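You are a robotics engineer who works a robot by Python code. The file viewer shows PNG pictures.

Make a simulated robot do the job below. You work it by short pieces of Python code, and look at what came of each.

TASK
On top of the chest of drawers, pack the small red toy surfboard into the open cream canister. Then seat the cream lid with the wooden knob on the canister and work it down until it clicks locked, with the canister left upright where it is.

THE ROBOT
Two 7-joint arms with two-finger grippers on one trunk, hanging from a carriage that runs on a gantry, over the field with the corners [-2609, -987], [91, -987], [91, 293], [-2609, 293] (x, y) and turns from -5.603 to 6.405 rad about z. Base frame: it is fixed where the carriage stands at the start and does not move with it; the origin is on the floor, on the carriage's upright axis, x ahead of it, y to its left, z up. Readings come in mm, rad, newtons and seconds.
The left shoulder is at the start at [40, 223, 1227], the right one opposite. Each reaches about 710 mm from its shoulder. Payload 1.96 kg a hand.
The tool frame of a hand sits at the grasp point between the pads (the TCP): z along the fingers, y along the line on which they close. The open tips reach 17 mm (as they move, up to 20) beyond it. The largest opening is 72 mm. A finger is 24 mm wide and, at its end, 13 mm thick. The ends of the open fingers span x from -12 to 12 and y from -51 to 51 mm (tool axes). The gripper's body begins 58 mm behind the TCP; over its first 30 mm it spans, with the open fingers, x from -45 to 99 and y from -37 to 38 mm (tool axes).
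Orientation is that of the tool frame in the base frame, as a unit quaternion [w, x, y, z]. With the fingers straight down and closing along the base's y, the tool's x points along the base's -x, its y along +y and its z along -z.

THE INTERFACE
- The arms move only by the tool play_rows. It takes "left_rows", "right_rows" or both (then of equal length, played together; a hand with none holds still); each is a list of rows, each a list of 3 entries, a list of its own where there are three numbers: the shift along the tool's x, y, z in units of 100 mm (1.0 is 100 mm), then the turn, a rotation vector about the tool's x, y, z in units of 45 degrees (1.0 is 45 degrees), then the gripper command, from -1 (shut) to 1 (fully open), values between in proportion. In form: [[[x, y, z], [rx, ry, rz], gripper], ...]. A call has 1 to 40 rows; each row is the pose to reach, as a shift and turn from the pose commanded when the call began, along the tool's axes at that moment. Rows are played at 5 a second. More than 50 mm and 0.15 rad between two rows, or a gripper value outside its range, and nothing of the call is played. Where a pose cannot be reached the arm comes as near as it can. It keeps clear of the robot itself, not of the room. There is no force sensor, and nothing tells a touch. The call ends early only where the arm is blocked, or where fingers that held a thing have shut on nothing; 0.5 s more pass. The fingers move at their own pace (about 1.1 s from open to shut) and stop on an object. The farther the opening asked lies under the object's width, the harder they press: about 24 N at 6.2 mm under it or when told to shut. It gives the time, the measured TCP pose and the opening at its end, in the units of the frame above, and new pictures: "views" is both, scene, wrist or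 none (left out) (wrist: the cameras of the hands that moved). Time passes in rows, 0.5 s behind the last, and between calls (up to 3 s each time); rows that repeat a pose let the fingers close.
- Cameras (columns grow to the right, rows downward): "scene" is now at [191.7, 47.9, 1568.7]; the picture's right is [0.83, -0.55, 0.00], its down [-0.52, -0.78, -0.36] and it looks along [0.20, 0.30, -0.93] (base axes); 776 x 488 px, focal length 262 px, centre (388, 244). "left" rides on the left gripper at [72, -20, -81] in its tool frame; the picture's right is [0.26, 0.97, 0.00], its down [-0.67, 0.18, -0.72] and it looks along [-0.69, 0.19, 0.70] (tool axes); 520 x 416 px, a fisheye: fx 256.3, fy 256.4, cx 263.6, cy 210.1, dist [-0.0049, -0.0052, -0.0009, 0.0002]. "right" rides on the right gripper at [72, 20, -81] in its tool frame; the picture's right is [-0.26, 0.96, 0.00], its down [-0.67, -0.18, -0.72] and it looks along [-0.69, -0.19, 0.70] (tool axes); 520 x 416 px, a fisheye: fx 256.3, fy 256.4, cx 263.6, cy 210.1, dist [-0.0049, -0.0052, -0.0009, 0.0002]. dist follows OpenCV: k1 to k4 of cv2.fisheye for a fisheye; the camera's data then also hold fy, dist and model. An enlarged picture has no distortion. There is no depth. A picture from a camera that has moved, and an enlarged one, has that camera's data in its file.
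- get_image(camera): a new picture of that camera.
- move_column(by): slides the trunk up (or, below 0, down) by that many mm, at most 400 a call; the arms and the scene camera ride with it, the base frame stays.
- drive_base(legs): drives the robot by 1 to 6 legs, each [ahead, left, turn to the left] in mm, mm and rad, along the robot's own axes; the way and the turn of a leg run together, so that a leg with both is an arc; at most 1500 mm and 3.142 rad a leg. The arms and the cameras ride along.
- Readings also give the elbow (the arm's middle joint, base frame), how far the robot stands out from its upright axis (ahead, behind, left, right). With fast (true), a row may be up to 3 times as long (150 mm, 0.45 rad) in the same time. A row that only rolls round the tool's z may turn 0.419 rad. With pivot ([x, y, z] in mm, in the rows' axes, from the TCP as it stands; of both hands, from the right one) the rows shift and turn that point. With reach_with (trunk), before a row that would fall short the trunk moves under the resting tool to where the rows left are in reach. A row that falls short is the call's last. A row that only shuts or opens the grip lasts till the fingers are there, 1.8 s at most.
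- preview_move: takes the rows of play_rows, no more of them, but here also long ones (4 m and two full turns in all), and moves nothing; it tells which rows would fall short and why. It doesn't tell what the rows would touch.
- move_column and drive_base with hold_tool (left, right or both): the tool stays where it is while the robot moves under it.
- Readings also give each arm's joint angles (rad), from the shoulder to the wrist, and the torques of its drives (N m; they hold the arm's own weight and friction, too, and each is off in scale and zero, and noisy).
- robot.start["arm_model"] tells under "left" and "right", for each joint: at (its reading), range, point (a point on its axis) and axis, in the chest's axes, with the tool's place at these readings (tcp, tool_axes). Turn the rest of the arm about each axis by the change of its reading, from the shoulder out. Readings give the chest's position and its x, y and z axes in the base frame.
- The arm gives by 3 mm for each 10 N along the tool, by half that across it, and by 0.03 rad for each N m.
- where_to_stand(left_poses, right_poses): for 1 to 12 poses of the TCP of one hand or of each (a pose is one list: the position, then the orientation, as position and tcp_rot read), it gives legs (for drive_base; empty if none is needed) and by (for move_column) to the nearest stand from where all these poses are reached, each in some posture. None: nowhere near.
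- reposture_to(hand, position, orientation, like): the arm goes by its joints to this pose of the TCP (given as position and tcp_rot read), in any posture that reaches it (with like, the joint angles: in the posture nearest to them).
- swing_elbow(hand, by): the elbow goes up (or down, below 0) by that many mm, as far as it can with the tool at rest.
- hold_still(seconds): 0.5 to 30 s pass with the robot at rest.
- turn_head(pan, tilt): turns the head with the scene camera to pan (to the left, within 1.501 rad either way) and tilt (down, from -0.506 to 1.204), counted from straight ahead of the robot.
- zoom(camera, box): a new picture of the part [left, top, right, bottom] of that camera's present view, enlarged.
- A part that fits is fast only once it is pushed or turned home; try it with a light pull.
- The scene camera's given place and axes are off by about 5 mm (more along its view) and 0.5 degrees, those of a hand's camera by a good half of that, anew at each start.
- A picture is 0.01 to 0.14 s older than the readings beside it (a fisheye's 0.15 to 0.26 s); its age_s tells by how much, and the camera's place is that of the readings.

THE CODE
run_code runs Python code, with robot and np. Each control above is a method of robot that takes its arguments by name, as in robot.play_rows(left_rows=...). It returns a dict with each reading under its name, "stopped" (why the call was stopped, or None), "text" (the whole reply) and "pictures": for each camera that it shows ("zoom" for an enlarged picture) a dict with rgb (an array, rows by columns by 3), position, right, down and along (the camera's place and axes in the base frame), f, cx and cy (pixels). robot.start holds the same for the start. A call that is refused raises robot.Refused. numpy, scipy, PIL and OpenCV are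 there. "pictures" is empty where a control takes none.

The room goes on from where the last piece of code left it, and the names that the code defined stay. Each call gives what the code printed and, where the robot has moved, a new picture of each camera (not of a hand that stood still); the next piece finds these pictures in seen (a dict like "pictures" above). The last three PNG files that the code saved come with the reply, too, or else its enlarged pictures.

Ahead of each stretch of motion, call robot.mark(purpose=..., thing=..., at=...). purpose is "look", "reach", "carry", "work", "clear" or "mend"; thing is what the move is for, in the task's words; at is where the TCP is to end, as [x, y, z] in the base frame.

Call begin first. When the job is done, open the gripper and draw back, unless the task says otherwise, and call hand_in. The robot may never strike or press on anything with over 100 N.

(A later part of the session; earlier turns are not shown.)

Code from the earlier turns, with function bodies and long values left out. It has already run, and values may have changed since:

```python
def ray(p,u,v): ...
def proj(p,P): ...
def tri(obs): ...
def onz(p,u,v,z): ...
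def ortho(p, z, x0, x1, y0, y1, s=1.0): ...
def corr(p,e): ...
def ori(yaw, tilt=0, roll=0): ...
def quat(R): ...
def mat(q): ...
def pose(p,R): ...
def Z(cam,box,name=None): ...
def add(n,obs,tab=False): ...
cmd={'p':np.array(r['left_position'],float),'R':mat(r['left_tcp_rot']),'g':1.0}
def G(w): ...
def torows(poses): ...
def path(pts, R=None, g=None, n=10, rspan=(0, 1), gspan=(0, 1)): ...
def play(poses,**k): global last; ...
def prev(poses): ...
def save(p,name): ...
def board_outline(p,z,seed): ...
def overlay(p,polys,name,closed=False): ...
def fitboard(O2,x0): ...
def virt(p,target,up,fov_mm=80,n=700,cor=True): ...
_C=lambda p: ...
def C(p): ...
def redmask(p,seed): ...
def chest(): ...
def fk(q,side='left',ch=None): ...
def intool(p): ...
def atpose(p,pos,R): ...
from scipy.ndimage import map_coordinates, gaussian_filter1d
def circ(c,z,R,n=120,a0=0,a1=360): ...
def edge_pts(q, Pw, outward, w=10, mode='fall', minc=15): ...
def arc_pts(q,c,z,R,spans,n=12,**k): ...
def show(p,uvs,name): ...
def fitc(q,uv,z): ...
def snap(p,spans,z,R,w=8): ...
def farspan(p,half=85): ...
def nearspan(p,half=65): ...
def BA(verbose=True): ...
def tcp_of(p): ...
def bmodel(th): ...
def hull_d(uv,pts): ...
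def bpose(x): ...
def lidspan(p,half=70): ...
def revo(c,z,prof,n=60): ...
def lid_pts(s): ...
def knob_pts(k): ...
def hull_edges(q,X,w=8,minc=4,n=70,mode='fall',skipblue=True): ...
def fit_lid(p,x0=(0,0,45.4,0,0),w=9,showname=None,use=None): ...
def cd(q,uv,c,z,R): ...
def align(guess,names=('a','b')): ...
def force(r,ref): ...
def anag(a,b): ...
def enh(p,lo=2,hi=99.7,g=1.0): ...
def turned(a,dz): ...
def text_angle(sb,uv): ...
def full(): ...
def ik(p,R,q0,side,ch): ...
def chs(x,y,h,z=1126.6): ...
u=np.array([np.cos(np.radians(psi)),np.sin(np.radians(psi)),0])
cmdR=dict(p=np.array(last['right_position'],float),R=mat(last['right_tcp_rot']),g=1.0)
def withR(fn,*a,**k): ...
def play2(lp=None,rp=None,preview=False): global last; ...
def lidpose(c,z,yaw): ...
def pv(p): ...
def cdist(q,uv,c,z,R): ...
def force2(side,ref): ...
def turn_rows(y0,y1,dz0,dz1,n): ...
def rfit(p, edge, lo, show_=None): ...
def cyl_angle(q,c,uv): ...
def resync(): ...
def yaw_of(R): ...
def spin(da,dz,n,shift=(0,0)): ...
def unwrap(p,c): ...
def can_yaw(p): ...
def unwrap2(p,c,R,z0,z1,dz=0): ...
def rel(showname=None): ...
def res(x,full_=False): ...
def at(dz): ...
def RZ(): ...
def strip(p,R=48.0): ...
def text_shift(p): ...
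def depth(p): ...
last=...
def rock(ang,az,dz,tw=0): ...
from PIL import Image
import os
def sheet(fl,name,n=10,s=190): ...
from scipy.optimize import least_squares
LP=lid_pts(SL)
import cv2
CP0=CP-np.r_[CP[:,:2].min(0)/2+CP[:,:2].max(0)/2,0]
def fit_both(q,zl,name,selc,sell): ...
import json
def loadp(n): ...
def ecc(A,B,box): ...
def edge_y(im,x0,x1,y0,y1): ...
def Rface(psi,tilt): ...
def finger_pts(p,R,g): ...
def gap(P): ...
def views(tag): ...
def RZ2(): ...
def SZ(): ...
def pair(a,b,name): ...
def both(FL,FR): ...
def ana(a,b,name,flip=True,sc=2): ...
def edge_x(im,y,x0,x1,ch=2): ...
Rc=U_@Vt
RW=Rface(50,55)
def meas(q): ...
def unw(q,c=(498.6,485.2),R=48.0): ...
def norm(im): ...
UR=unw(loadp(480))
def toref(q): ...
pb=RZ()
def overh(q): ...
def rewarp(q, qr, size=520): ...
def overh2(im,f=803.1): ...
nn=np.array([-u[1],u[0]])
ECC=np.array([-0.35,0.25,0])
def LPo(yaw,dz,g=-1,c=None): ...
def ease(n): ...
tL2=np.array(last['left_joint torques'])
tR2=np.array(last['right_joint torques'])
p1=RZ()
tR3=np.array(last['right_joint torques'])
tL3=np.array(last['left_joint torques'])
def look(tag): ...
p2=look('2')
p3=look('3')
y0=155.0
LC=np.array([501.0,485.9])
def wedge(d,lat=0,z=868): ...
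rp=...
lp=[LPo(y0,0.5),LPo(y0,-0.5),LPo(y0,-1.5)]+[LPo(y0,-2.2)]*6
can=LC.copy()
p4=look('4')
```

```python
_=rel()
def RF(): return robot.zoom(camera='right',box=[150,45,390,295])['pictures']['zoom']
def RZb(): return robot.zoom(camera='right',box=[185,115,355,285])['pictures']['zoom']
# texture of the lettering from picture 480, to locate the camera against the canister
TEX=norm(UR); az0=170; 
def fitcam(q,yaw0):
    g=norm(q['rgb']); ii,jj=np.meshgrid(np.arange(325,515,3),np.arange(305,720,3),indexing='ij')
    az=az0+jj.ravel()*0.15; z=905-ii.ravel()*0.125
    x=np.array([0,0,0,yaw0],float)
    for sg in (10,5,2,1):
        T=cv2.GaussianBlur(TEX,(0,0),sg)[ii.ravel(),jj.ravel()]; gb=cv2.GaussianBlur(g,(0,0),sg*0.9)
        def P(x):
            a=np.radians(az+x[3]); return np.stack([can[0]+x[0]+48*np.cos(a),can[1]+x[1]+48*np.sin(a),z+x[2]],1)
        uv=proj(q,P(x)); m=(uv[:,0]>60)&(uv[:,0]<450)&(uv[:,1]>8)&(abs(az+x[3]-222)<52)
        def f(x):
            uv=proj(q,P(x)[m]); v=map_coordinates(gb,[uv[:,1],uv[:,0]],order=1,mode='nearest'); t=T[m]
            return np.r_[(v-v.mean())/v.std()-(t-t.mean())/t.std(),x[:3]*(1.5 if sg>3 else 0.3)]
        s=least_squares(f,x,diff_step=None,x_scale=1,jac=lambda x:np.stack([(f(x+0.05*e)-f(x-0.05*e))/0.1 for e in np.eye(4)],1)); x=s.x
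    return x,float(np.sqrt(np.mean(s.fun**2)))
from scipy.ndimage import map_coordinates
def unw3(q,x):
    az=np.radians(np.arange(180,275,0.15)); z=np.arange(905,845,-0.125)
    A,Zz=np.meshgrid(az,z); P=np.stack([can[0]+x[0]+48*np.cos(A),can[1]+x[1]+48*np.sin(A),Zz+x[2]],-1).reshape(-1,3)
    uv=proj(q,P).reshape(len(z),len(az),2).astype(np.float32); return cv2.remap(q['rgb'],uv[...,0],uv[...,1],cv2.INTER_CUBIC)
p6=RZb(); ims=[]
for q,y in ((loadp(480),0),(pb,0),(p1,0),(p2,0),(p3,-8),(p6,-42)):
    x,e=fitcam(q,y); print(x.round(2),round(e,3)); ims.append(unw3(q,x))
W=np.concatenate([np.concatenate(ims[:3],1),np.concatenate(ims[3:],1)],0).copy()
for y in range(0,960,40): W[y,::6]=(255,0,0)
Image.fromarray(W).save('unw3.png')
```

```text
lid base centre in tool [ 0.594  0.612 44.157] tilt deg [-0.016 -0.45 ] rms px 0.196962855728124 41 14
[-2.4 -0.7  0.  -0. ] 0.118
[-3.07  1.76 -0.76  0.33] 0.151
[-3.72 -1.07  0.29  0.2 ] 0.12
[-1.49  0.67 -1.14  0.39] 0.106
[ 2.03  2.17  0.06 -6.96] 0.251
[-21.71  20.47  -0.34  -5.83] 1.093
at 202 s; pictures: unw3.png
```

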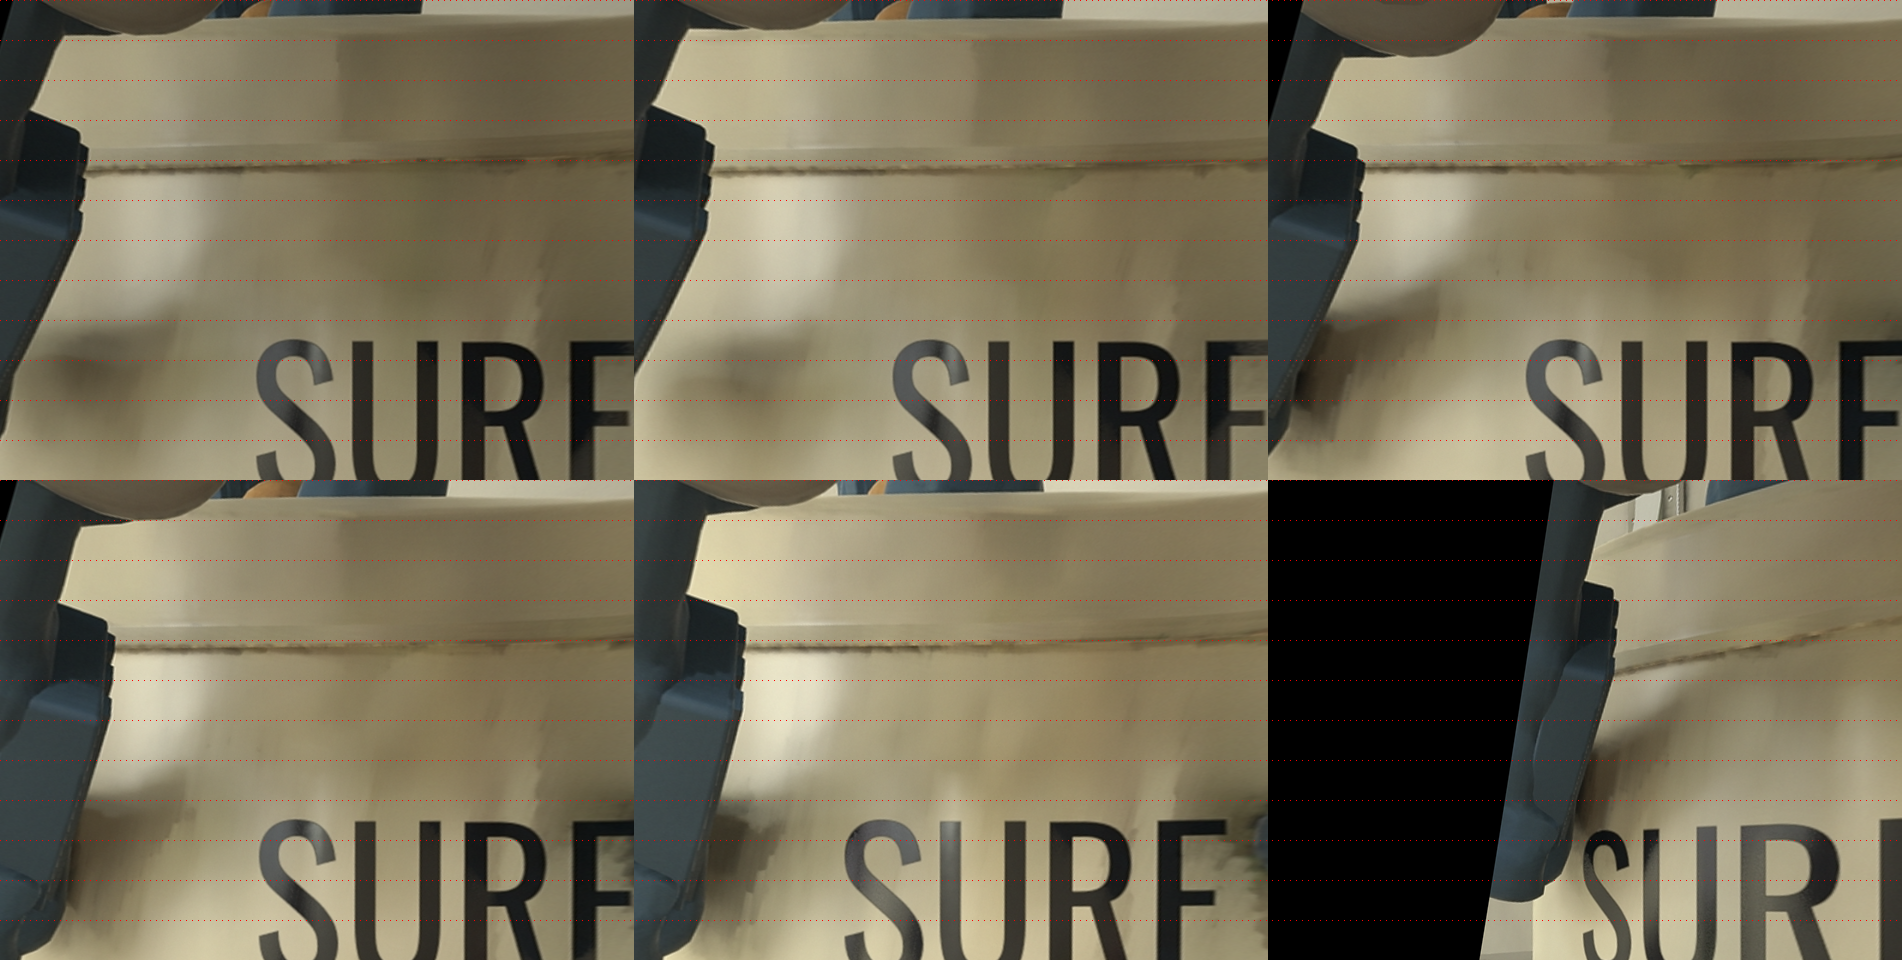

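```python
def findyaw(q,rng=range(-70,40,2)):
    g=cv2.GaussianBlur(norm(q['rgb']),(0,0),4); ii,jj=np.meshgrid(np.arange(325,515,4),np.arange(305,720,4),indexing='ij')
    az=az0+jj.ravel()*0.15; z=905-ii.ravel()*0.125; T=cv2.GaussianBlur(TEX,(0,0),4)[ii.ravel(),jj.ravel()]; sc=[]
    for y in rng:
        a=np.radians(az+y); uv=proj(q,np.stack([can[0]+48*np.cos(a),can[1]+48*np.sin(a),z],1))
        m=(uv[:,0]>60)&(uv[:,0]<450)&(uv[:,1]>8)&(abs(az+y-222)<52)
        sc.append(np.corrcoef(map_coordinates(g,[uv[m,1],uv[m,0]],order=1),T[m])[0,1] if m.sum()>600 else 0)
    return list(rng)[int(np.argmax(sc))],max(sc)
def fitcam(q,yaw0):
    g=norm(q['rgb']); ii,jj=np.meshgrid(np.arange(325,515,3),np.arange(305,720,3),indexing='ij')
    az=az0+jj.ravel()*0.15; z=905-ii.ravel()*0.125
    x=np.array([0,0,0,yaw0],float)
    for sg in (6,3,1.5):
        T=cv2.GaussianBlur(TEX,(0,0),sg)[ii.ravel(),jj.ravel()]; gb=cv2.GaussianBlur(g,(0,0),sg*0.9)
        def P(x):
            a=np.radians(az+x[3]); return np.stack([can[0]+x[0]+48*np.cos(a),can[1]+x[1]+48*np.sin(a),z+x[2]],1)
        uv=proj(q,P(x)); m=(uv[:,0]>60)&(uv[:,0]<430)&(uv[:,1]>8)&(abs(az+x[3]-222)<52)
        def f(x):
            uv=proj(q,P(x)[m]); v=map_coordinates(gb,[uv[:,1],uv[:,0]],order=1,mode='nearest'); t=T[m]
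            return np.r_[(v-v.mean())/v.std()-(t-t.mean())/t.std(),x[:3]*(5 if sg>3 else 1)]
        s=least_squares(f,x,jac=lambda x:np.stack([(f(x+0.05*e)-f(x-0.05*e))/0.1 for e in np.eye(4)],1)); x=s.x
    return x,float(np.sqrt(np.mean(s.fun**2)))
ims=[]
for q in (p3,p4,p6):
    y,sc=findyaw(q); x,e=fitcam(q,y); print(y,round(sc,2),x.round(2),round(e,3)); ims.append(unw3(q,x))
W=np.concatenate(ims,1).copy()
for y in range(0,480,40): W[y,::6]=(255,0,0)
Image.fromarray(W).save('unw4.png')
```

```text
-8 0.9 [ 2.03  2.14  0.06 -6.99] 0.254
-10 0.82 [ 1.45  3.96  0.28 -6.8 ] 0.207
-34 0.54 [  4.21   4.19  -0.96 -35.08] 0.398
at 202 s; pictures: unw4.png
```

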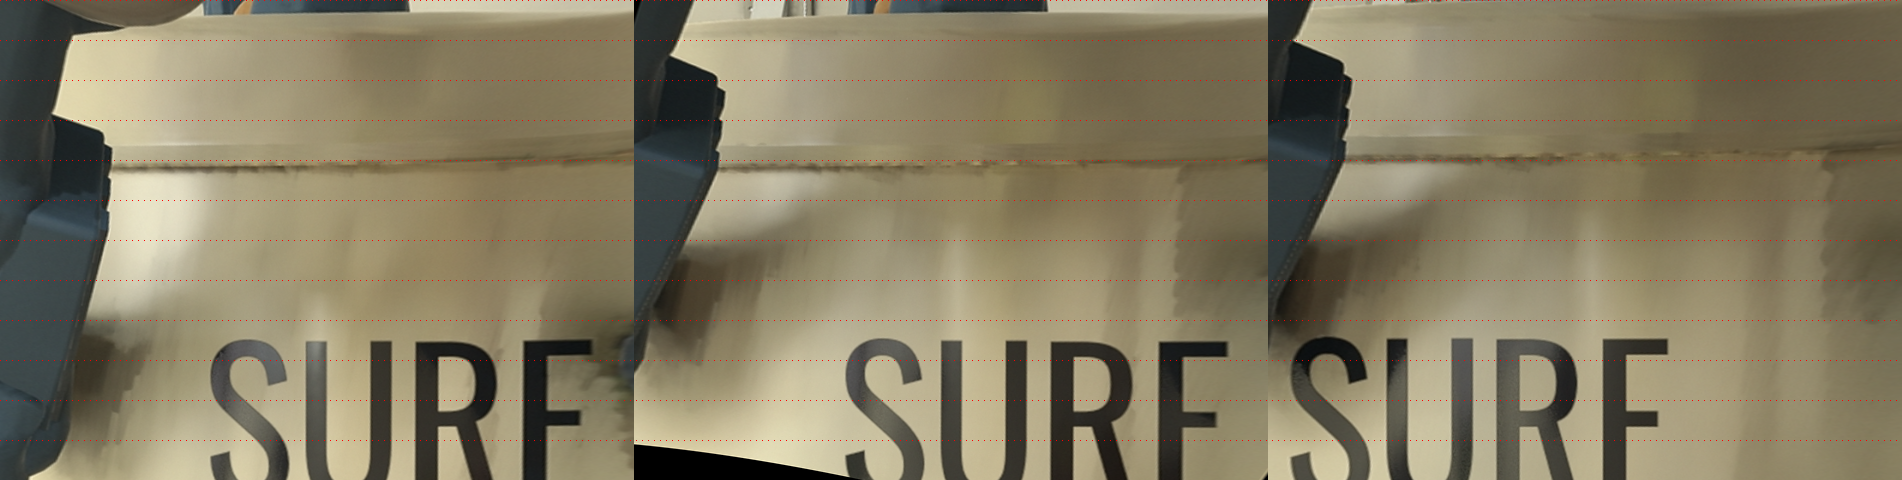

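```python
def latoff(q,zl,lc0,name=None):
    lc=np.array(lc0,float); cc=lc.copy(); z=zl
    for it in range(4):
        w=9 if it<2 else 4
        ul=np.array(hull_edges(q,LP+np.r_[lc,z],w=w,n=200,minc=6)); uc=np.array(hull_edges(q,CP0+np.r_[cc,0],w=w,n=300,minc=6))
        Lh=proj(q,LP+np.r_[lc,z]); Ch=proj(q,CP0+np.r_[cc,0])
        uc=uc[hull_d(Lh,uc)>5]; ul=ul[hull_d(Ch,ul)>3]
        ul=ul[ul[:,1]<np.percentile(Lh[:,1],100)*0+Lh[:,1].min()+0.55*np.ptp(Lh[:,1])]
        a=least_squares(lambda x:hull_d(proj(q,LP+np.r_[x,z]),ul),lc,loss='cauchy',f_scale=0.3); lc=a.x
        b=least_squares(lambda x:hull_d(proj(q,CP0+np.r_[x,0]),uc),cc,loss='cauchy',f_scale=0.3); cc=b.x
    v=cc-q['position'][:2]; v/=np.linalg.norm(v); n=np.array([-v[1],v[0]])
    if name:
        im=q['rgb'].copy()
        for u_ in ul: cv2.circle(im,(int(round(u_[0])),int(round(u_[1]))),1,(255,0,0),-1)
        for u_ in uc: cv2.circle(im,(int(round(u_[0])),int(round(u_[1]))),1,(0,255,0),-1)
        Image.fromarray(im).save(name)
    return 'dir %4.0f lateral %5.2f along %5.2f res %.2f %.2f can %s'%(np.degrees(np.arctan2(n[1],n[0]))%360,(lc-cc)@n,(lc-cc)@v,np.median(abs(a.fun)),np.median(abs(b.fun)),cc.round(1))
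for f in sorted(os.listdir('pics'),key=lambda s:int(s.split('_')[0])):
    n=int(f.split('_')[0])
    if f.endswith('zoom.json') and n>=200:
        d=json.load(open('pics/'+f))
        if abs(d['f']-597.9)<0.2:
            q=loadp(n); Rw=np.array([d['right'],d['down'],d['along']]).T@Rc.T; t=np.array(d['position'])-Rw@np.array([72,-20,-81.])
            try: print(n,t.round(1),latoff(q,t[2]-44.3,t[:2]))
            except Exception as e: print(n,'fail',e)
```

```text
201 [501.6 485.5 933.8] dir  105 lateral  0.66 along -0.56 res 0.62 0.12 can [499.8 485. ]
206 [501.9 485.5 924.6] dir  106 lateral  0.20 along -0.15 res 0.65 0.22 can [499.7 485.4]
211 [501.  486.3 924.8] dir  106 lateral  0.06 along -0.38 res 0.61 0.20 can [499.1 486.3]
216 [501.4 484.6 931.8] dir  106 lateral  0.06 along -1.02 res 0.63 0.31 can [500.  484.7]
221 [498.6 484.1 955.6] dir  105 lateral  0.36 along -0.77 res 0.68 0.31 can [497.1 483.8]
227 [501.3 485.4 926. ] dir  105 lateral  0.26 along -0.24 res 0.71 0.31 can [499.1 485.1]
232 [502.1 485.2 930.2] dir  105 lateral  0.48 along  0.10 res 0.66 0.30 can [499.7 484.7]
236 [502.1 485.2 930.2] dir  105 lateral  0.49 along  0.10 res 0.62 0.31 can [499.7 484.7]
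241 [500.6 485.8 925.7] dir  106 lateral  0.07 along -0.15 res 0.65 0.30 can [498.3 485.8]
246 [499.9 485.1 925. ] dir  106 lateral  0.11 along -0.36 res 0.63 0.21 can [498.  485.1]
251 [500.4 482.9 924.2] dir   86 lateral -0.22 along -0.78 res 0.70 0.19 can [499.  483.8]
256 [500.6 483.  924.1] dir   86 lateral -0.17 along -0.67 res 0.67 0.11 can [499.  483.9]
265 [500.6 484.9 924.4] dir   73 lateral -0.37 along -0.59 res 0.62 0.20 can [499.3 486.4]
274 [498.8 483.3 928.6] dir   72 lateral -0.59 along -0.68 res 0.67 0.31 can [497.7 485. ]
281 [501.  484.6 944.1] dir  101 lateral  6.23 along -6.22 res 0.71 1.12 can [505.7 479.6]
286 [499.8 484.7 925.1] dir  106 lateral -0.09 along -0.58 res 0.61 0.15 can [497.8 484.9]
290 [499.7 484.6 925.1] dir  106 lateral  0.26 along -0.26 res 0.72 0.22 can [497.5 484.4]
295 [499.8 484.3 927.7] dir  106 lateral  0.31 along -0.64 res 0.69 0.22 can [497.9 484.1]
301 [497.7 482.9 925.5] dir   76 lateral  0.10 along -0.37 res 0.64 0.11 can [496.  483.8]
310 [497.9 483.  926.3] dir   26 lateral -0.26 along -1.05 res 0.65 0.29 can [498.  484.4]
315 [498.7 483.2 923.5] dir   26 lateral -0.06 along -0.70 res 0.62 0.20 can [498.6 484.9]
320 [498.9 483.4 923.4] dir   26 lateral -0.08 along -0.75 res 0.69 0.10 can [498.8 485. ]
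325 [496.7 483.7 928.5] dir   25 lateral  0.01 along -1.08 res 0.62 0.29 can [496.6 484.9]
341 [496.2 486.3 951.4] dir  247 lateral -1.54 along -0.20 res 0.59 0.29 can [497.3 483.4]
375 [499.6 484.9 925.8] dir   57 lateral  0.09 along -0.39 res 0.61 0.21 can [498.3 486.3]
379 [497.7 484.1 925.1] dir   28 lateral -0.71 along -0.59 res 0.58 0.22 can [498.  486.3]
386 [496.3 484.7 926.4] dir  288 lateral -0.44 along  0.39 res 0.78 0.38 can [499.7 484.3]
389 [496.3 484.7 926.4] dir  288 lateral -0.45 along  0.39 res 0.77 0.39 can [499.7 484.3]
405 [499.7 484.1 925.2] dir  256 lateral  0.75 along -0.04 res 0.47 0.20 can [500.2 484.6]
410 [499.1 484.  926.4] dir  147 lateral -0.42 along  0.16 res 0.59 0.21 can [498.4 483.8]
416 [498.6 484.8 925.7] dir   36 lateral  0.14 along -0.58 res 0.55 0.29 can [498.7 484.6]
422 [499.8 483.8 925.2] dir  292 lateral  0.07 along -0.28 res 0.67 0.20 can [499.9 483.8]
428 [499.9 484.7 926. ] dir  292 lateral -0.38 along -0.08 res 0.60 0.21 can [500.3 484.4]
436 [499.6 484.7 947.8] dir   91 lateral -0.02 along  0.71 res 0.59 0.40 can [498.5 484.8]
460 [498.2 484.9 925.5] dir   91 lateral  0.16 along -0.30 res 0.59 0.29 can [498.  484.9]
472 [497.  485.5 930.1] dir   92 lateral  0.04 along -0.69 res 0.60 0.41 can [497.4 485.5]
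482 [497.4 484.9 925.6] dir   90 lateral  0.21 along -0.12 res 0.44 0.30 can [497.3 484.3]
513 [497.6 485.3 927.3] dir   92 lateral -0.01 along -0.29 res 0.42 0.29 can [498.1 485.7]
517 [498.7 486.6 925.5] dir   91 lateral  0.42 along -0.38 res 0.60 0.20 can [498.4 486.3]
524 [497.3 485.8 927.8] dir   91 lateral  0.54 along -0.51 res 0.68 0.22 can [497.  485.3]
538 [499.1 485.2 942.5] dir  282 lateral -1.73 along  0.46 res 0.46 0.25 can [500.2 483.7]
562 [503.7 485.5 925.1] dir  227 lateral  0.12 along -0.18 res 0.57 0.21 can [504.8 484.1]
at 202 s; pictures: none, as the robot has not moved
```

```python
def LZ(): return robot.zoom(camera='left',box=[180,20,350,130])['pictures']['zoom']
def off(name=None):
    q=LZ(); Rw=np.array([q['right'],q['down'],q['along']]).T@Rc.T; t=q['position']-Rw@np.array([72,-20,-81.])
    print(t.round(1),latoff(q,t[2]-44.2,t[:2],name)); return q
LC2=LC-u[:2]*0.3
lp=[LPo(120.5,-2.2),LPo(120.5,-2.2),LPo(120.5,-2.2),LPo(120.5,-1.5),LPo(120.5,0),LPo(120.5,1.2),LPo(120.5,2.2,c=LC2),LPo(120.5,3.2,c=LC2),LPo(120.5,3.2,c=LC2)]
rp=[wedge(45),wedge(48.5),wedge(51.5,0,866),wedge(53.5,0,863),wedge(54,0,860),wedge(54,0,859)]+[wedge(54,0,859)]*3
robot.mark(purpose='work',thing='cream lid with the wooden knob',at=[float(x) for x in lp[-1][0]])
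r=play2(lp,rp); print(last.get('stopped'))
print(force2('left',tL3)); tL4=np.array(last['left_joint torques'])
q7=off(); p7=RZb()
y,sc=findyaw(p7); x,e=fitcam(p7,y); print(y,round(sc,2),x.round(2),round(e,3))
W=unw3(p7,x).copy()
for y in range(0,480,40): W[y,::6]=(255,0,0)
Image.fromarray(W).save('unw5.png')
p7b=RZ(); print(overh2(p7b['rgb']))
```

```text
left cmd [501.2   485.496 929.   ] meas [501.4, 486.8, 928.2] fk [499.992 486.002 928.993] rot err [-0.331 -0.027  0.322] w 16.8
  q [2.546, 0.34, 0.086, 1.995, 0.377, -0.51, 1.986] tau [10.29, -3.24, 2.26, -3.56, -0.05, -0.24, -0.08] elbow [340.7, 543.9, 1314.2]
right cmd [466.289 444.534 859.   ] meas [466.5, 444.8, 859.2] fk [466.108 444.462 859.852] rot err [-0.089  0.131  0.267] w 71.3
  q [1.292, -0.195, 1.318, 1.408, 0.34, 0.576, -1.457] tau [10.89, -2.65, 6.7, 0.96, -1.35, 0.02, 0.06] elbow [331.3, 83.1, 1048.7]
view 93 t 203.8 chest [83.7, 280.0, 1125.2]
None
[ 0.976 -2.83  -6.795]
[501.1 485.4 926.3] dir  226 lateral  0.61 along  0.12 res 0.59 0.21 can [502.7 484.1]
-36 0.5 [  4.25   4.1   -0.89 -35.58] 0.464
(np.float64(2.1), np.int64(356), np.float64(0.262), np.float64(48.0), np.float64(0.14))
at 204 s; pictures: scene, right, unw5.png
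```

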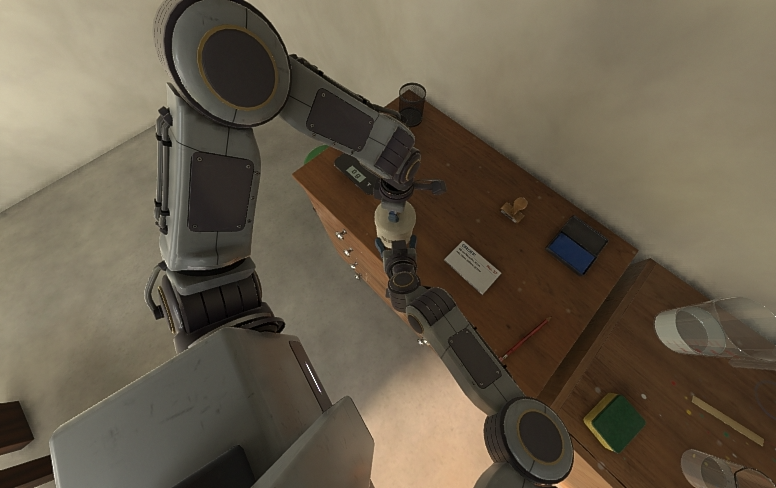

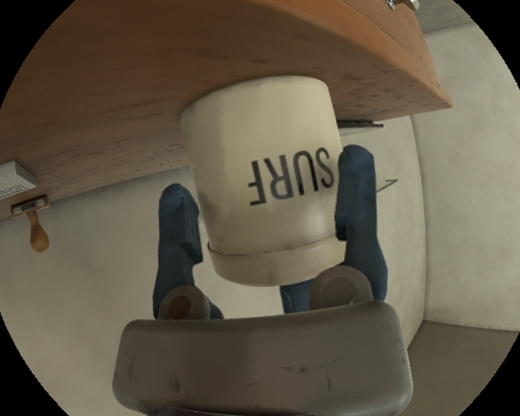

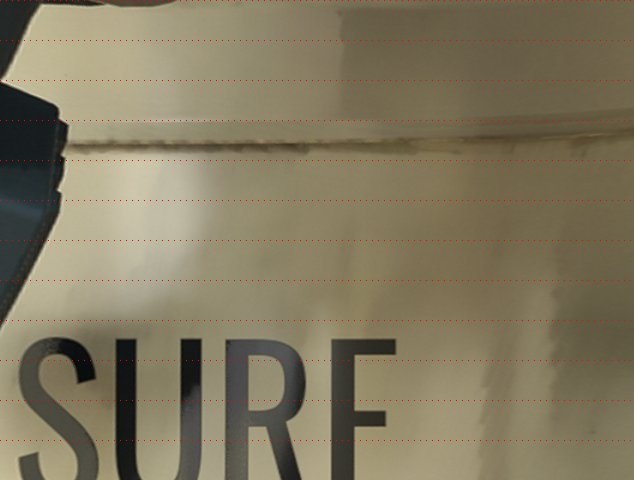

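```python
lp=[LPo(120.5,d,c=LC2) for d in (2,1,0,-1.5,-3,-3)]
robot.mark(purpose='work',thing='cream lid with the wooden knob',at=[float(x) for x in lp[-1][0]])
r=play2(lp); print(last.get('stopped'))
print(force2('left',tL4))
q8=off(); p8=RZb(); p8b=RZ(); print(overh2(p8b['rgb']))
ana(p7,p8,'an7.png'); ana(q7,q8,'an8.png',False); _=rel()
```

```text
left cmd [501.2   485.496 922.8  ] meas [501.9, 486.5, 926.8] fk [500.762 486.319 926.965] rot err [-0.374  0.129  0.322] w 16.8
  q [2.536, 0.34, 0.087, 1.99, 0.375, -0.508, 1.986] tau [6.54, -2.82, 2.0, -2.15, -0.27, 0.31, -0.02] elbow [342.3, 543.1, 1309.3]
right cmd [466.289 444.534 859.   ] meas [465.4, 445.9, 858.2] fk [465.997 445.581 859.852] rot err [-0.041  0.153  0.175] w 71.3
  q [1.292, -0.197, 1.316, 1.407, 0.339, 0.576, -1.457] tau [10.2, -2.35, 6.42, 1.12, -1.49, 0.09, 0.02] elbow [329.1, 82.3, 1048.6]
view 94 t 205.1 chest [84.0, 280.5, 1125.4]
None
[-1.897  1.522 12.76 ]
[500.4 484.4 925.8] dir  227 lateral  0.12 along -0.26 res 0.57 0.31 can [501.3 483.1]
(np.float64(2.17), np.int64(349), np.float64(0.265), np.float64(46.1), np.float64(0.14))
lid base centre in tool [ 0.583  0.599 44.16 ] tilt deg [ 0.048 -0.446] rms px 0.1872277515095817 41 13
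at 205 s; pictures: scene, an7.png, an8.png
```

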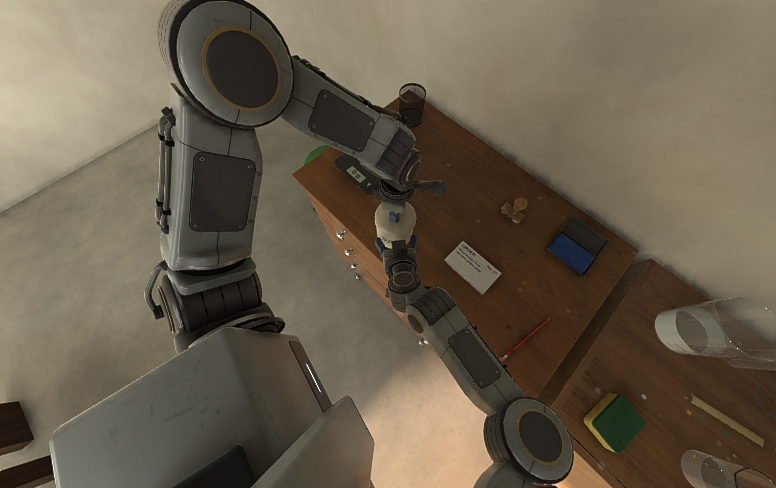

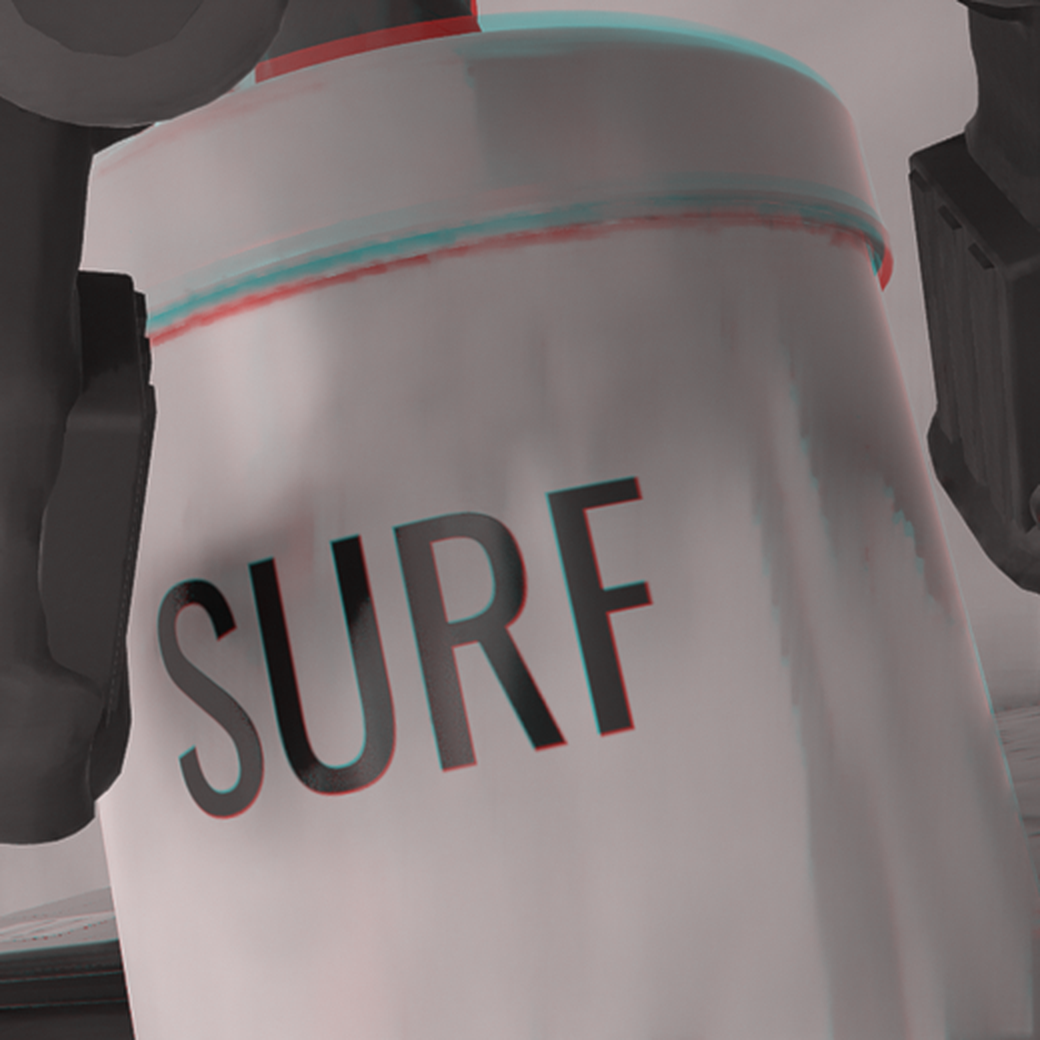

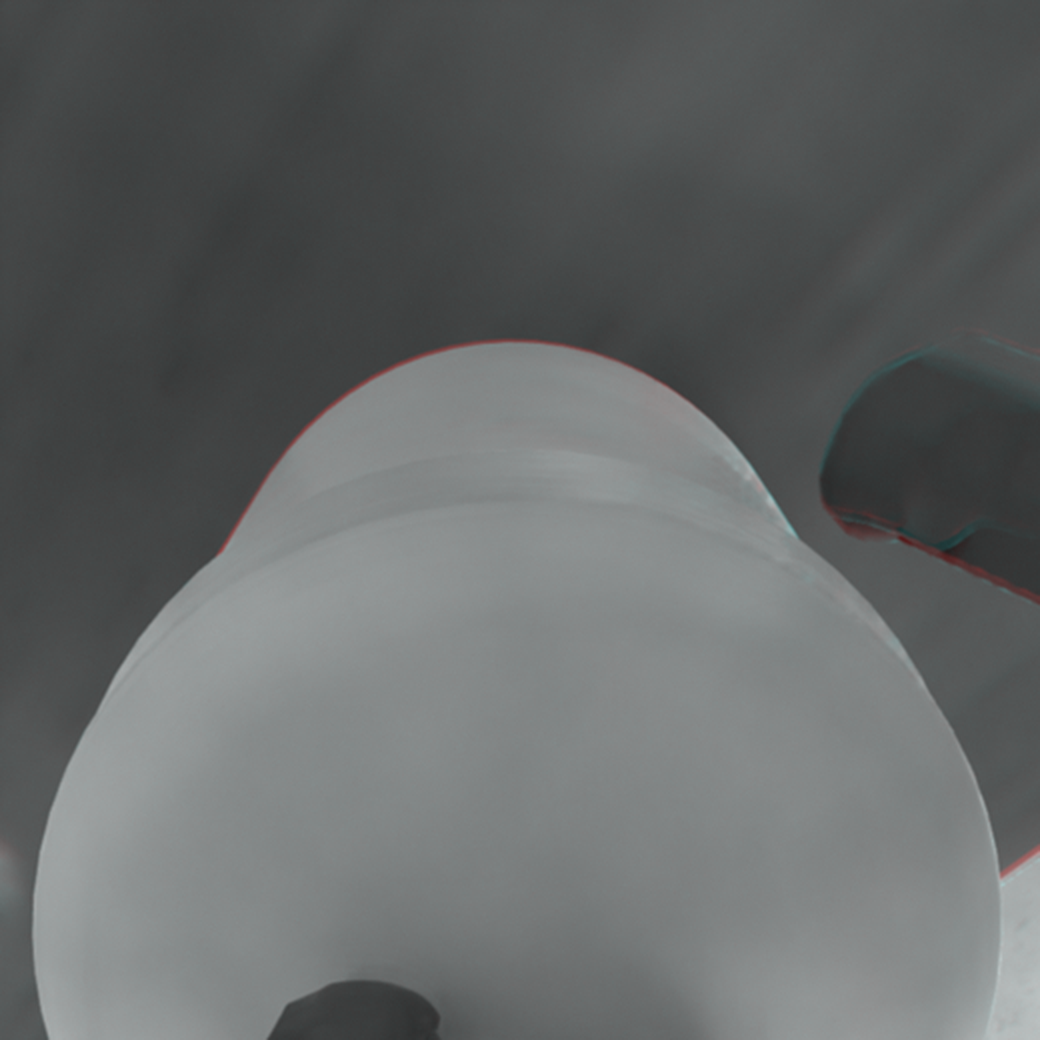

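```python
E2=np.array([0.55,0.2,0]); LC2=LC2+(Rface(120.5,0)@(E2-ECC))[:2]; ECC=E2; print(LC2,LPo(120.5,-3,c=LC2)[0],cmd['p'])
robot.mark(purpose='mend',thing='open cream canister',at=[float(x) for x in LPo(166,-3,c=LC2)[0]])
r=play2([LPo(120.5+45.5*a,-3,c=LC2) for a in ease(8)]+[LPo(166,-3,c=LC2)]); print(last.get('stopped'))
print(force2('left',tL2))
q9=off(); p9=RZb(); p9b=RZ(); print(overh2(p9b['rgb']))
y,sc=findyaw(p9); x,e=fitcam(p9,y); print(y,round(sc,2),x.round(2),round(e,3))
W=unw3(p9,x).copy()
for y in range(0,480,40): W[y,::6]=(255,0,0)
Image.fromarray(W).save('unw6.png'); _=rel()
```

```text
[501.307 484.92 ] [501.2   485.496 922.8  ] [501.2   485.496 922.8  ]
left cmd [500.822 485.247 922.8  ] meas [502.3, 484.8, 925.8] fk [501.396 485.571 926.994] rot err [-0.306  0.077 -0.25 ] w 16.8
  q [2.517, 0.429, 0.188, 1.981, 0.524, -0.49, 2.723] tau [6.55, -2.12, 2.01, -1.88, 0.07, 0.09, 0.1] elbow [344.7, 560.8, 1303.1]
right cmd [466.289 444.534 859.   ] meas [465.6, 445.6, 858.3] fk [466.396 445.521 860.344] rot err [-0.041  0.153  0.175] w 71.3
  q [1.292, -0.197, 1.318, 1.407, 0.34, 0.576, -1.457] tau [10.52, -2.18, 6.49, 1.19, -1.45, 0.08, 0.03] elbow [329.1, 82.3, 1048.6]
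view 95 t 207.2 chest [84.2, 280.3, 1125.3]
None
[ 1.43  -0.904  7.836]
[502.4 484.6 924.7] dir  272 lateral  0.07 along -0.18 res 0.59 0.19 can [504.  484.4]
(np.float64(1.99), np.int64(336), np.float64(0.258), np.float64(42.9), np.float64(0.24))
6 0.75 [ 1.09  0.4  -1.08  5.41] 0.309
lid base centre in tool [ 0.785  0.639 44.081] tilt deg [ 0.108 -0.035] rms px 0.26172487073804973 39 15
at 207 s; pictures: scene, left, unw6.png
```

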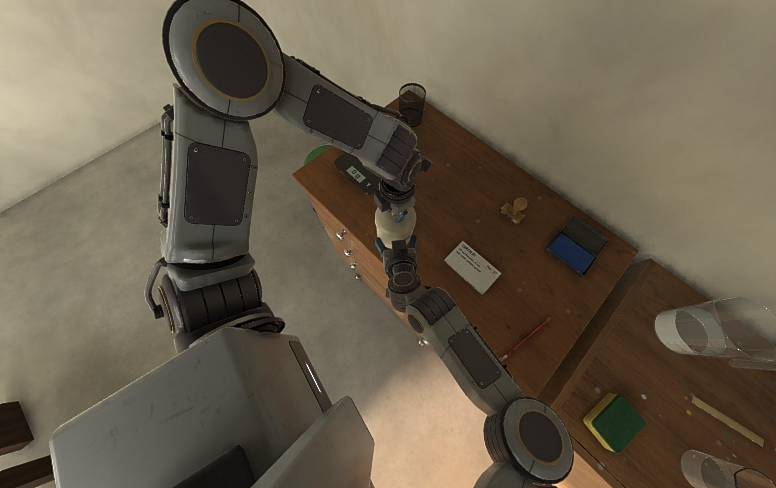

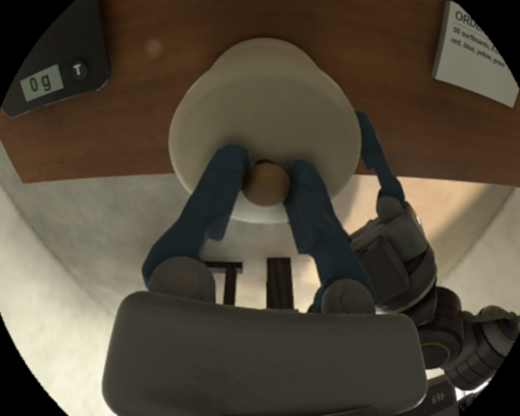

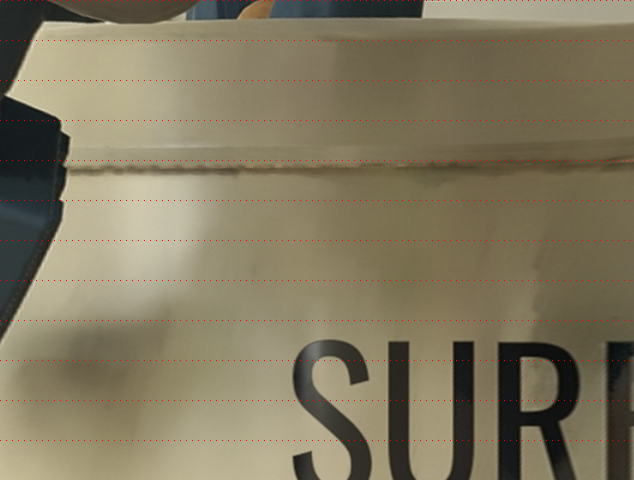

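```python
LC3=LC2+np.array([0.6,-1.0])
lp=[LPo(166,-1.2,c=LC2),LPo(166,0.5,c=LC2),LPo(166,1.8,c=LC2),LPo(166,3,c=LC3),LPo(166,3,c=LC3)]
robot.mark(purpose='work',thing='cream lid with the wooden knob',at=[float(x) for x in lp[-1][0]])
r=play2(lp); print(last.get('stopped')); print(force2('left',tL2))
q10=off(); p10=RZb(); print(overh2(RZ()['rgb'])); ana(p9,p10,'an9.png')
```

```text
left cmd [501.422 484.247 928.8  ] meas [499.6, 485.4, 928.7] fk [500.258 485.124 929.136] rot err [-0.178  0.175  0.219] w 16.8
  q [2.525, 0.429, 0.19, 1.984, 0.529, -0.496, 2.733] tau [9.83, -3.73, 3.42, -3.2, -0.07, -0.27, -0.05] elbow [344.4, 564.1, 1304.1]
right cmd [466.289 444.534 859.   ] meas [465.1, 445.4, 858.3] fk [465.511 445.473 860.161] rot err [-0.041  0.153  0.175] w 71.3
  q [1.292, -0.197, 1.318, 1.408, 0.34, 0.576, -1.456] tau [10.39, -2.31, 6.47, 1.23, -1.45, 0.07, 0.04] elbow [329.1, 82.3, 1048.6]
view 96 t 208.3 chest [83.8, 280.1, 1125.2]
None
[ 2.392  0.113 -3.085]
[501.8 483.7 927.4] dir  272 lateral  0.16 along  0.28 res 0.50 0.32 can [503.8 483.6]
(np.float64(1.83), np.int64(343), np.float64(0.262), np.float64(45.2), np.float64(0.14))
at 208 s; pictures: scene, an9.png
```

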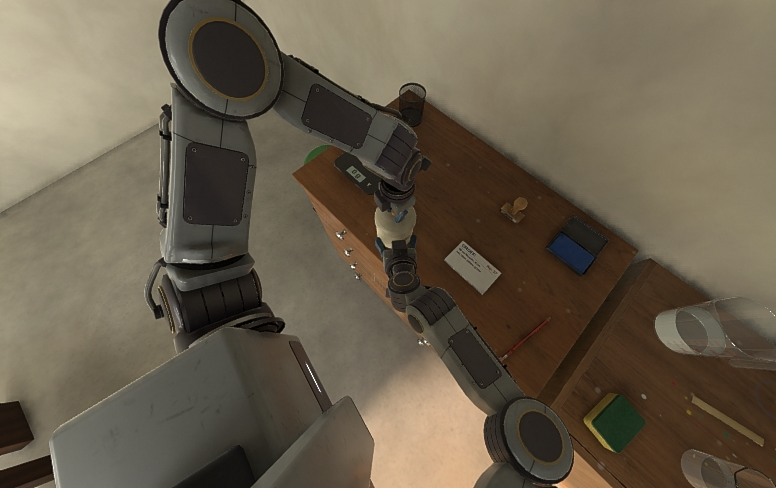

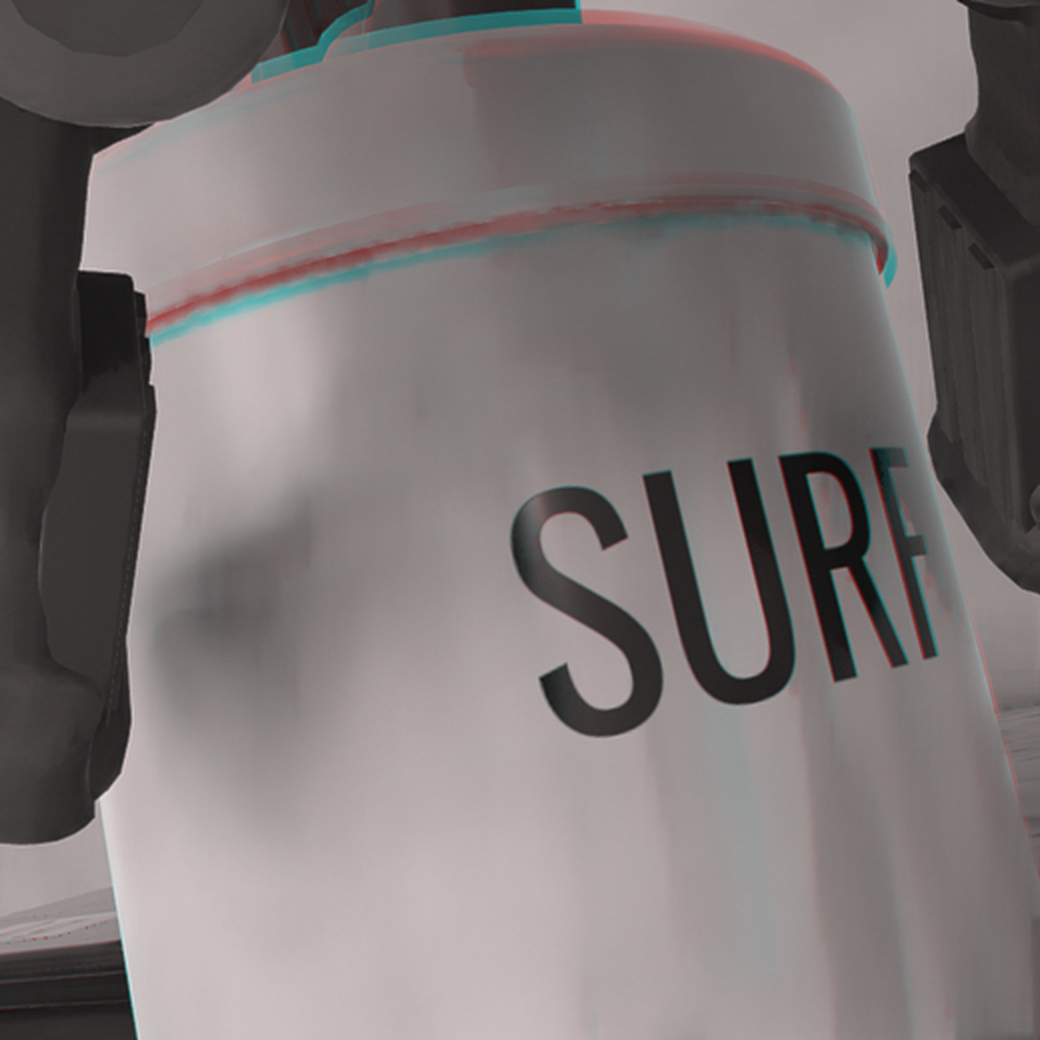

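```python
LC4=LC3+np.array([0.5,-1.3])
lp=[LPo(166,3,c=LC4),LPo(166,2.5,c=LC4),LPo(166,2.2,c=LC4),LPo(166,1.5,c=LC4),LPo(166,0.5,c=LC4),LPo(166,-1,c=LC4),LPo(166,-1,c=LC4)]
robot.mark(purpose='work',thing='cream lid with the wooden knob',at=[float(x) for x in lp[-1][0]])
r=play2(lp); print(last.get('stopped')); print(force2('left',tL2))
q11=off(); p11=RZb(); print(overh2(RZ()['rgb'])); ana(p9,p11,'an10.png')
```

```text
left cmd [501.922 482.947 924.8  ] meas [502.5, 484.8, 925.8] fk [501.155 484.576 927.321] rot err [-0.178  0.175  0.219] w 16.8
  q [2.515, 0.426, 0.194, 1.979, 0.529, -0.492, 2.735] tau [8.88, -2.56, 3.15, -2.7, -0.74, 0.06, -0.12] elbow [344.3, 562.3, 1302.9]
right cmd [466.289 444.534 859.   ] meas [465.1, 445.8, 858.2] fk [465.89  445.674 860.264] rot err [-0.089  0.131  0.267] w 71.3
  q [1.292, -0.197, 1.318, 1.407, 0.34, 0.576, -1.457] tau [10.55, -2.17, 6.41, 1.45, -1.46, 0.07, 0.04] elbow [329.1, 82.3, 1048.6]
view 97 t 209.9 chest [83.8, 280.4, 1125.3]
None
[1.421 0.994 1.314]
[502.2 484.2 926. ] dir  271 lateral  0.79 along -0.62 res 0.48 0.20 can [503.3 484.8]
(np.float64(2.27), np.int64(341), np.float64(0.223), np.float64(38.7), np.float64(0.98))
at 210 s; pictures: scene, an10.png
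```

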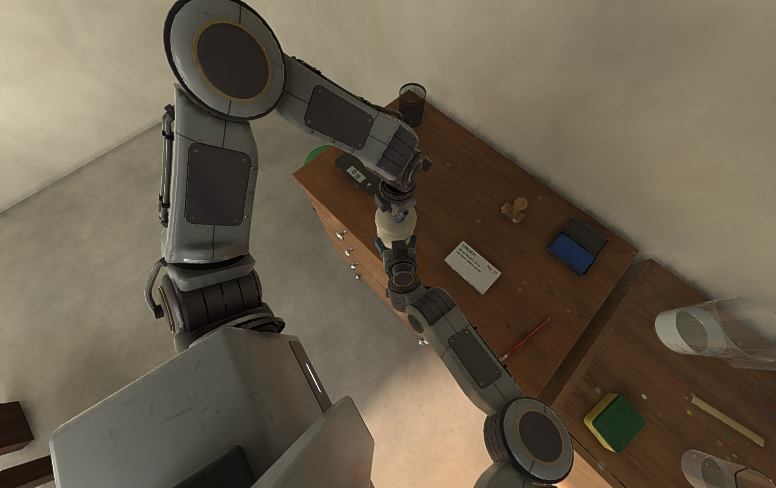

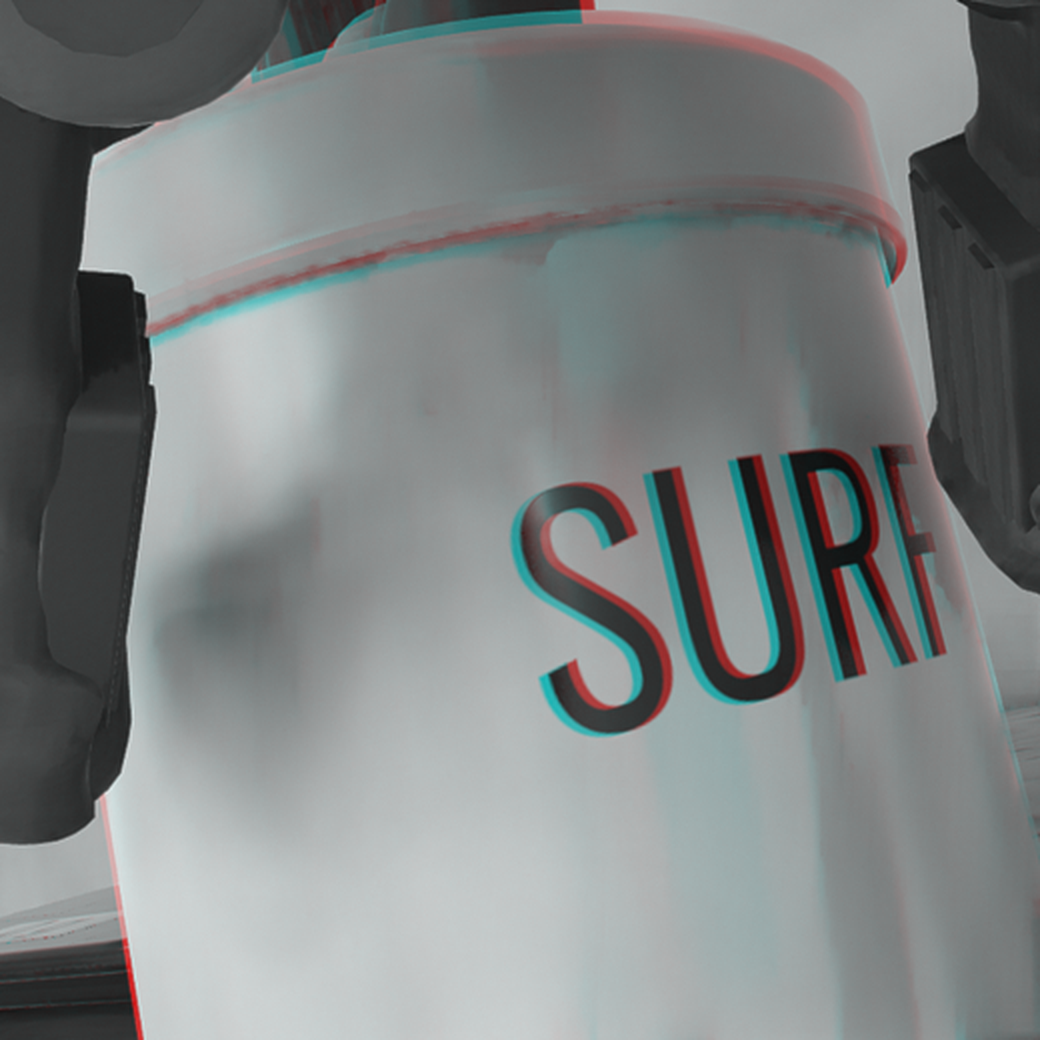

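```python
lp=[LPo(166,d,c=LC4) for d in (-2,-3,-4,-4)]
r=play2(lp); print(last.get('stopped')); print(force2('left',tL2))
q12=off(); p12=RZb(); print(overh2(RZ()['rgb'])); ana(p11,p12,'an11.png'); _=rel()
```

```text
left cmd [501.922 482.947 921.8  ] meas [502.6, 484.9, 925.7] fk [501.773 485.165 925.82 ] rot err [-0.178  0.175  0.219] w 16.8
  q [2.513, 0.428, 0.195, 1.979, 0.527, -0.494, 2.735] tau [6.91, -2.97, 2.81, -2.49, -0.76, 0.45, -0.06] elbow [344.8, 559.7, 1303.1]
right cmd [466.289 444.534 859.   ] meas [465.1, 446.3, 858.2] fk [467.021 446.795 858.83 ] rot err [-0.089  0.131  0.267] w 71.3
  q [1.292, -0.197, 1.316, 1.407, 0.339, 0.576, -1.457] tau [10.29, -2.29, 6.49, 1.14, -1.48, 0.08, 0.04] elbow [329.1, 82.3, 1048.6]
view 98 t 210.7 chest [85.1, 281.6, 1124.4]
None
[-0.782  1.598  8.299]
[502.3 484.3 925.9] dir  272 lateral  0.26 along -0.44 res 0.47 0.20 can [503.6 484.3]
(np.float64(2.33), np.int64(354), np.float64(0.286), np.float64(36.7), np.float64(1.47))
lid base centre in tool [ 0.704  0.599 44.165] tilt deg [ 0.198 -0.056] rms px 0.2524351831348781 38 15
at 211 s; pictures: scene, an11.png
```

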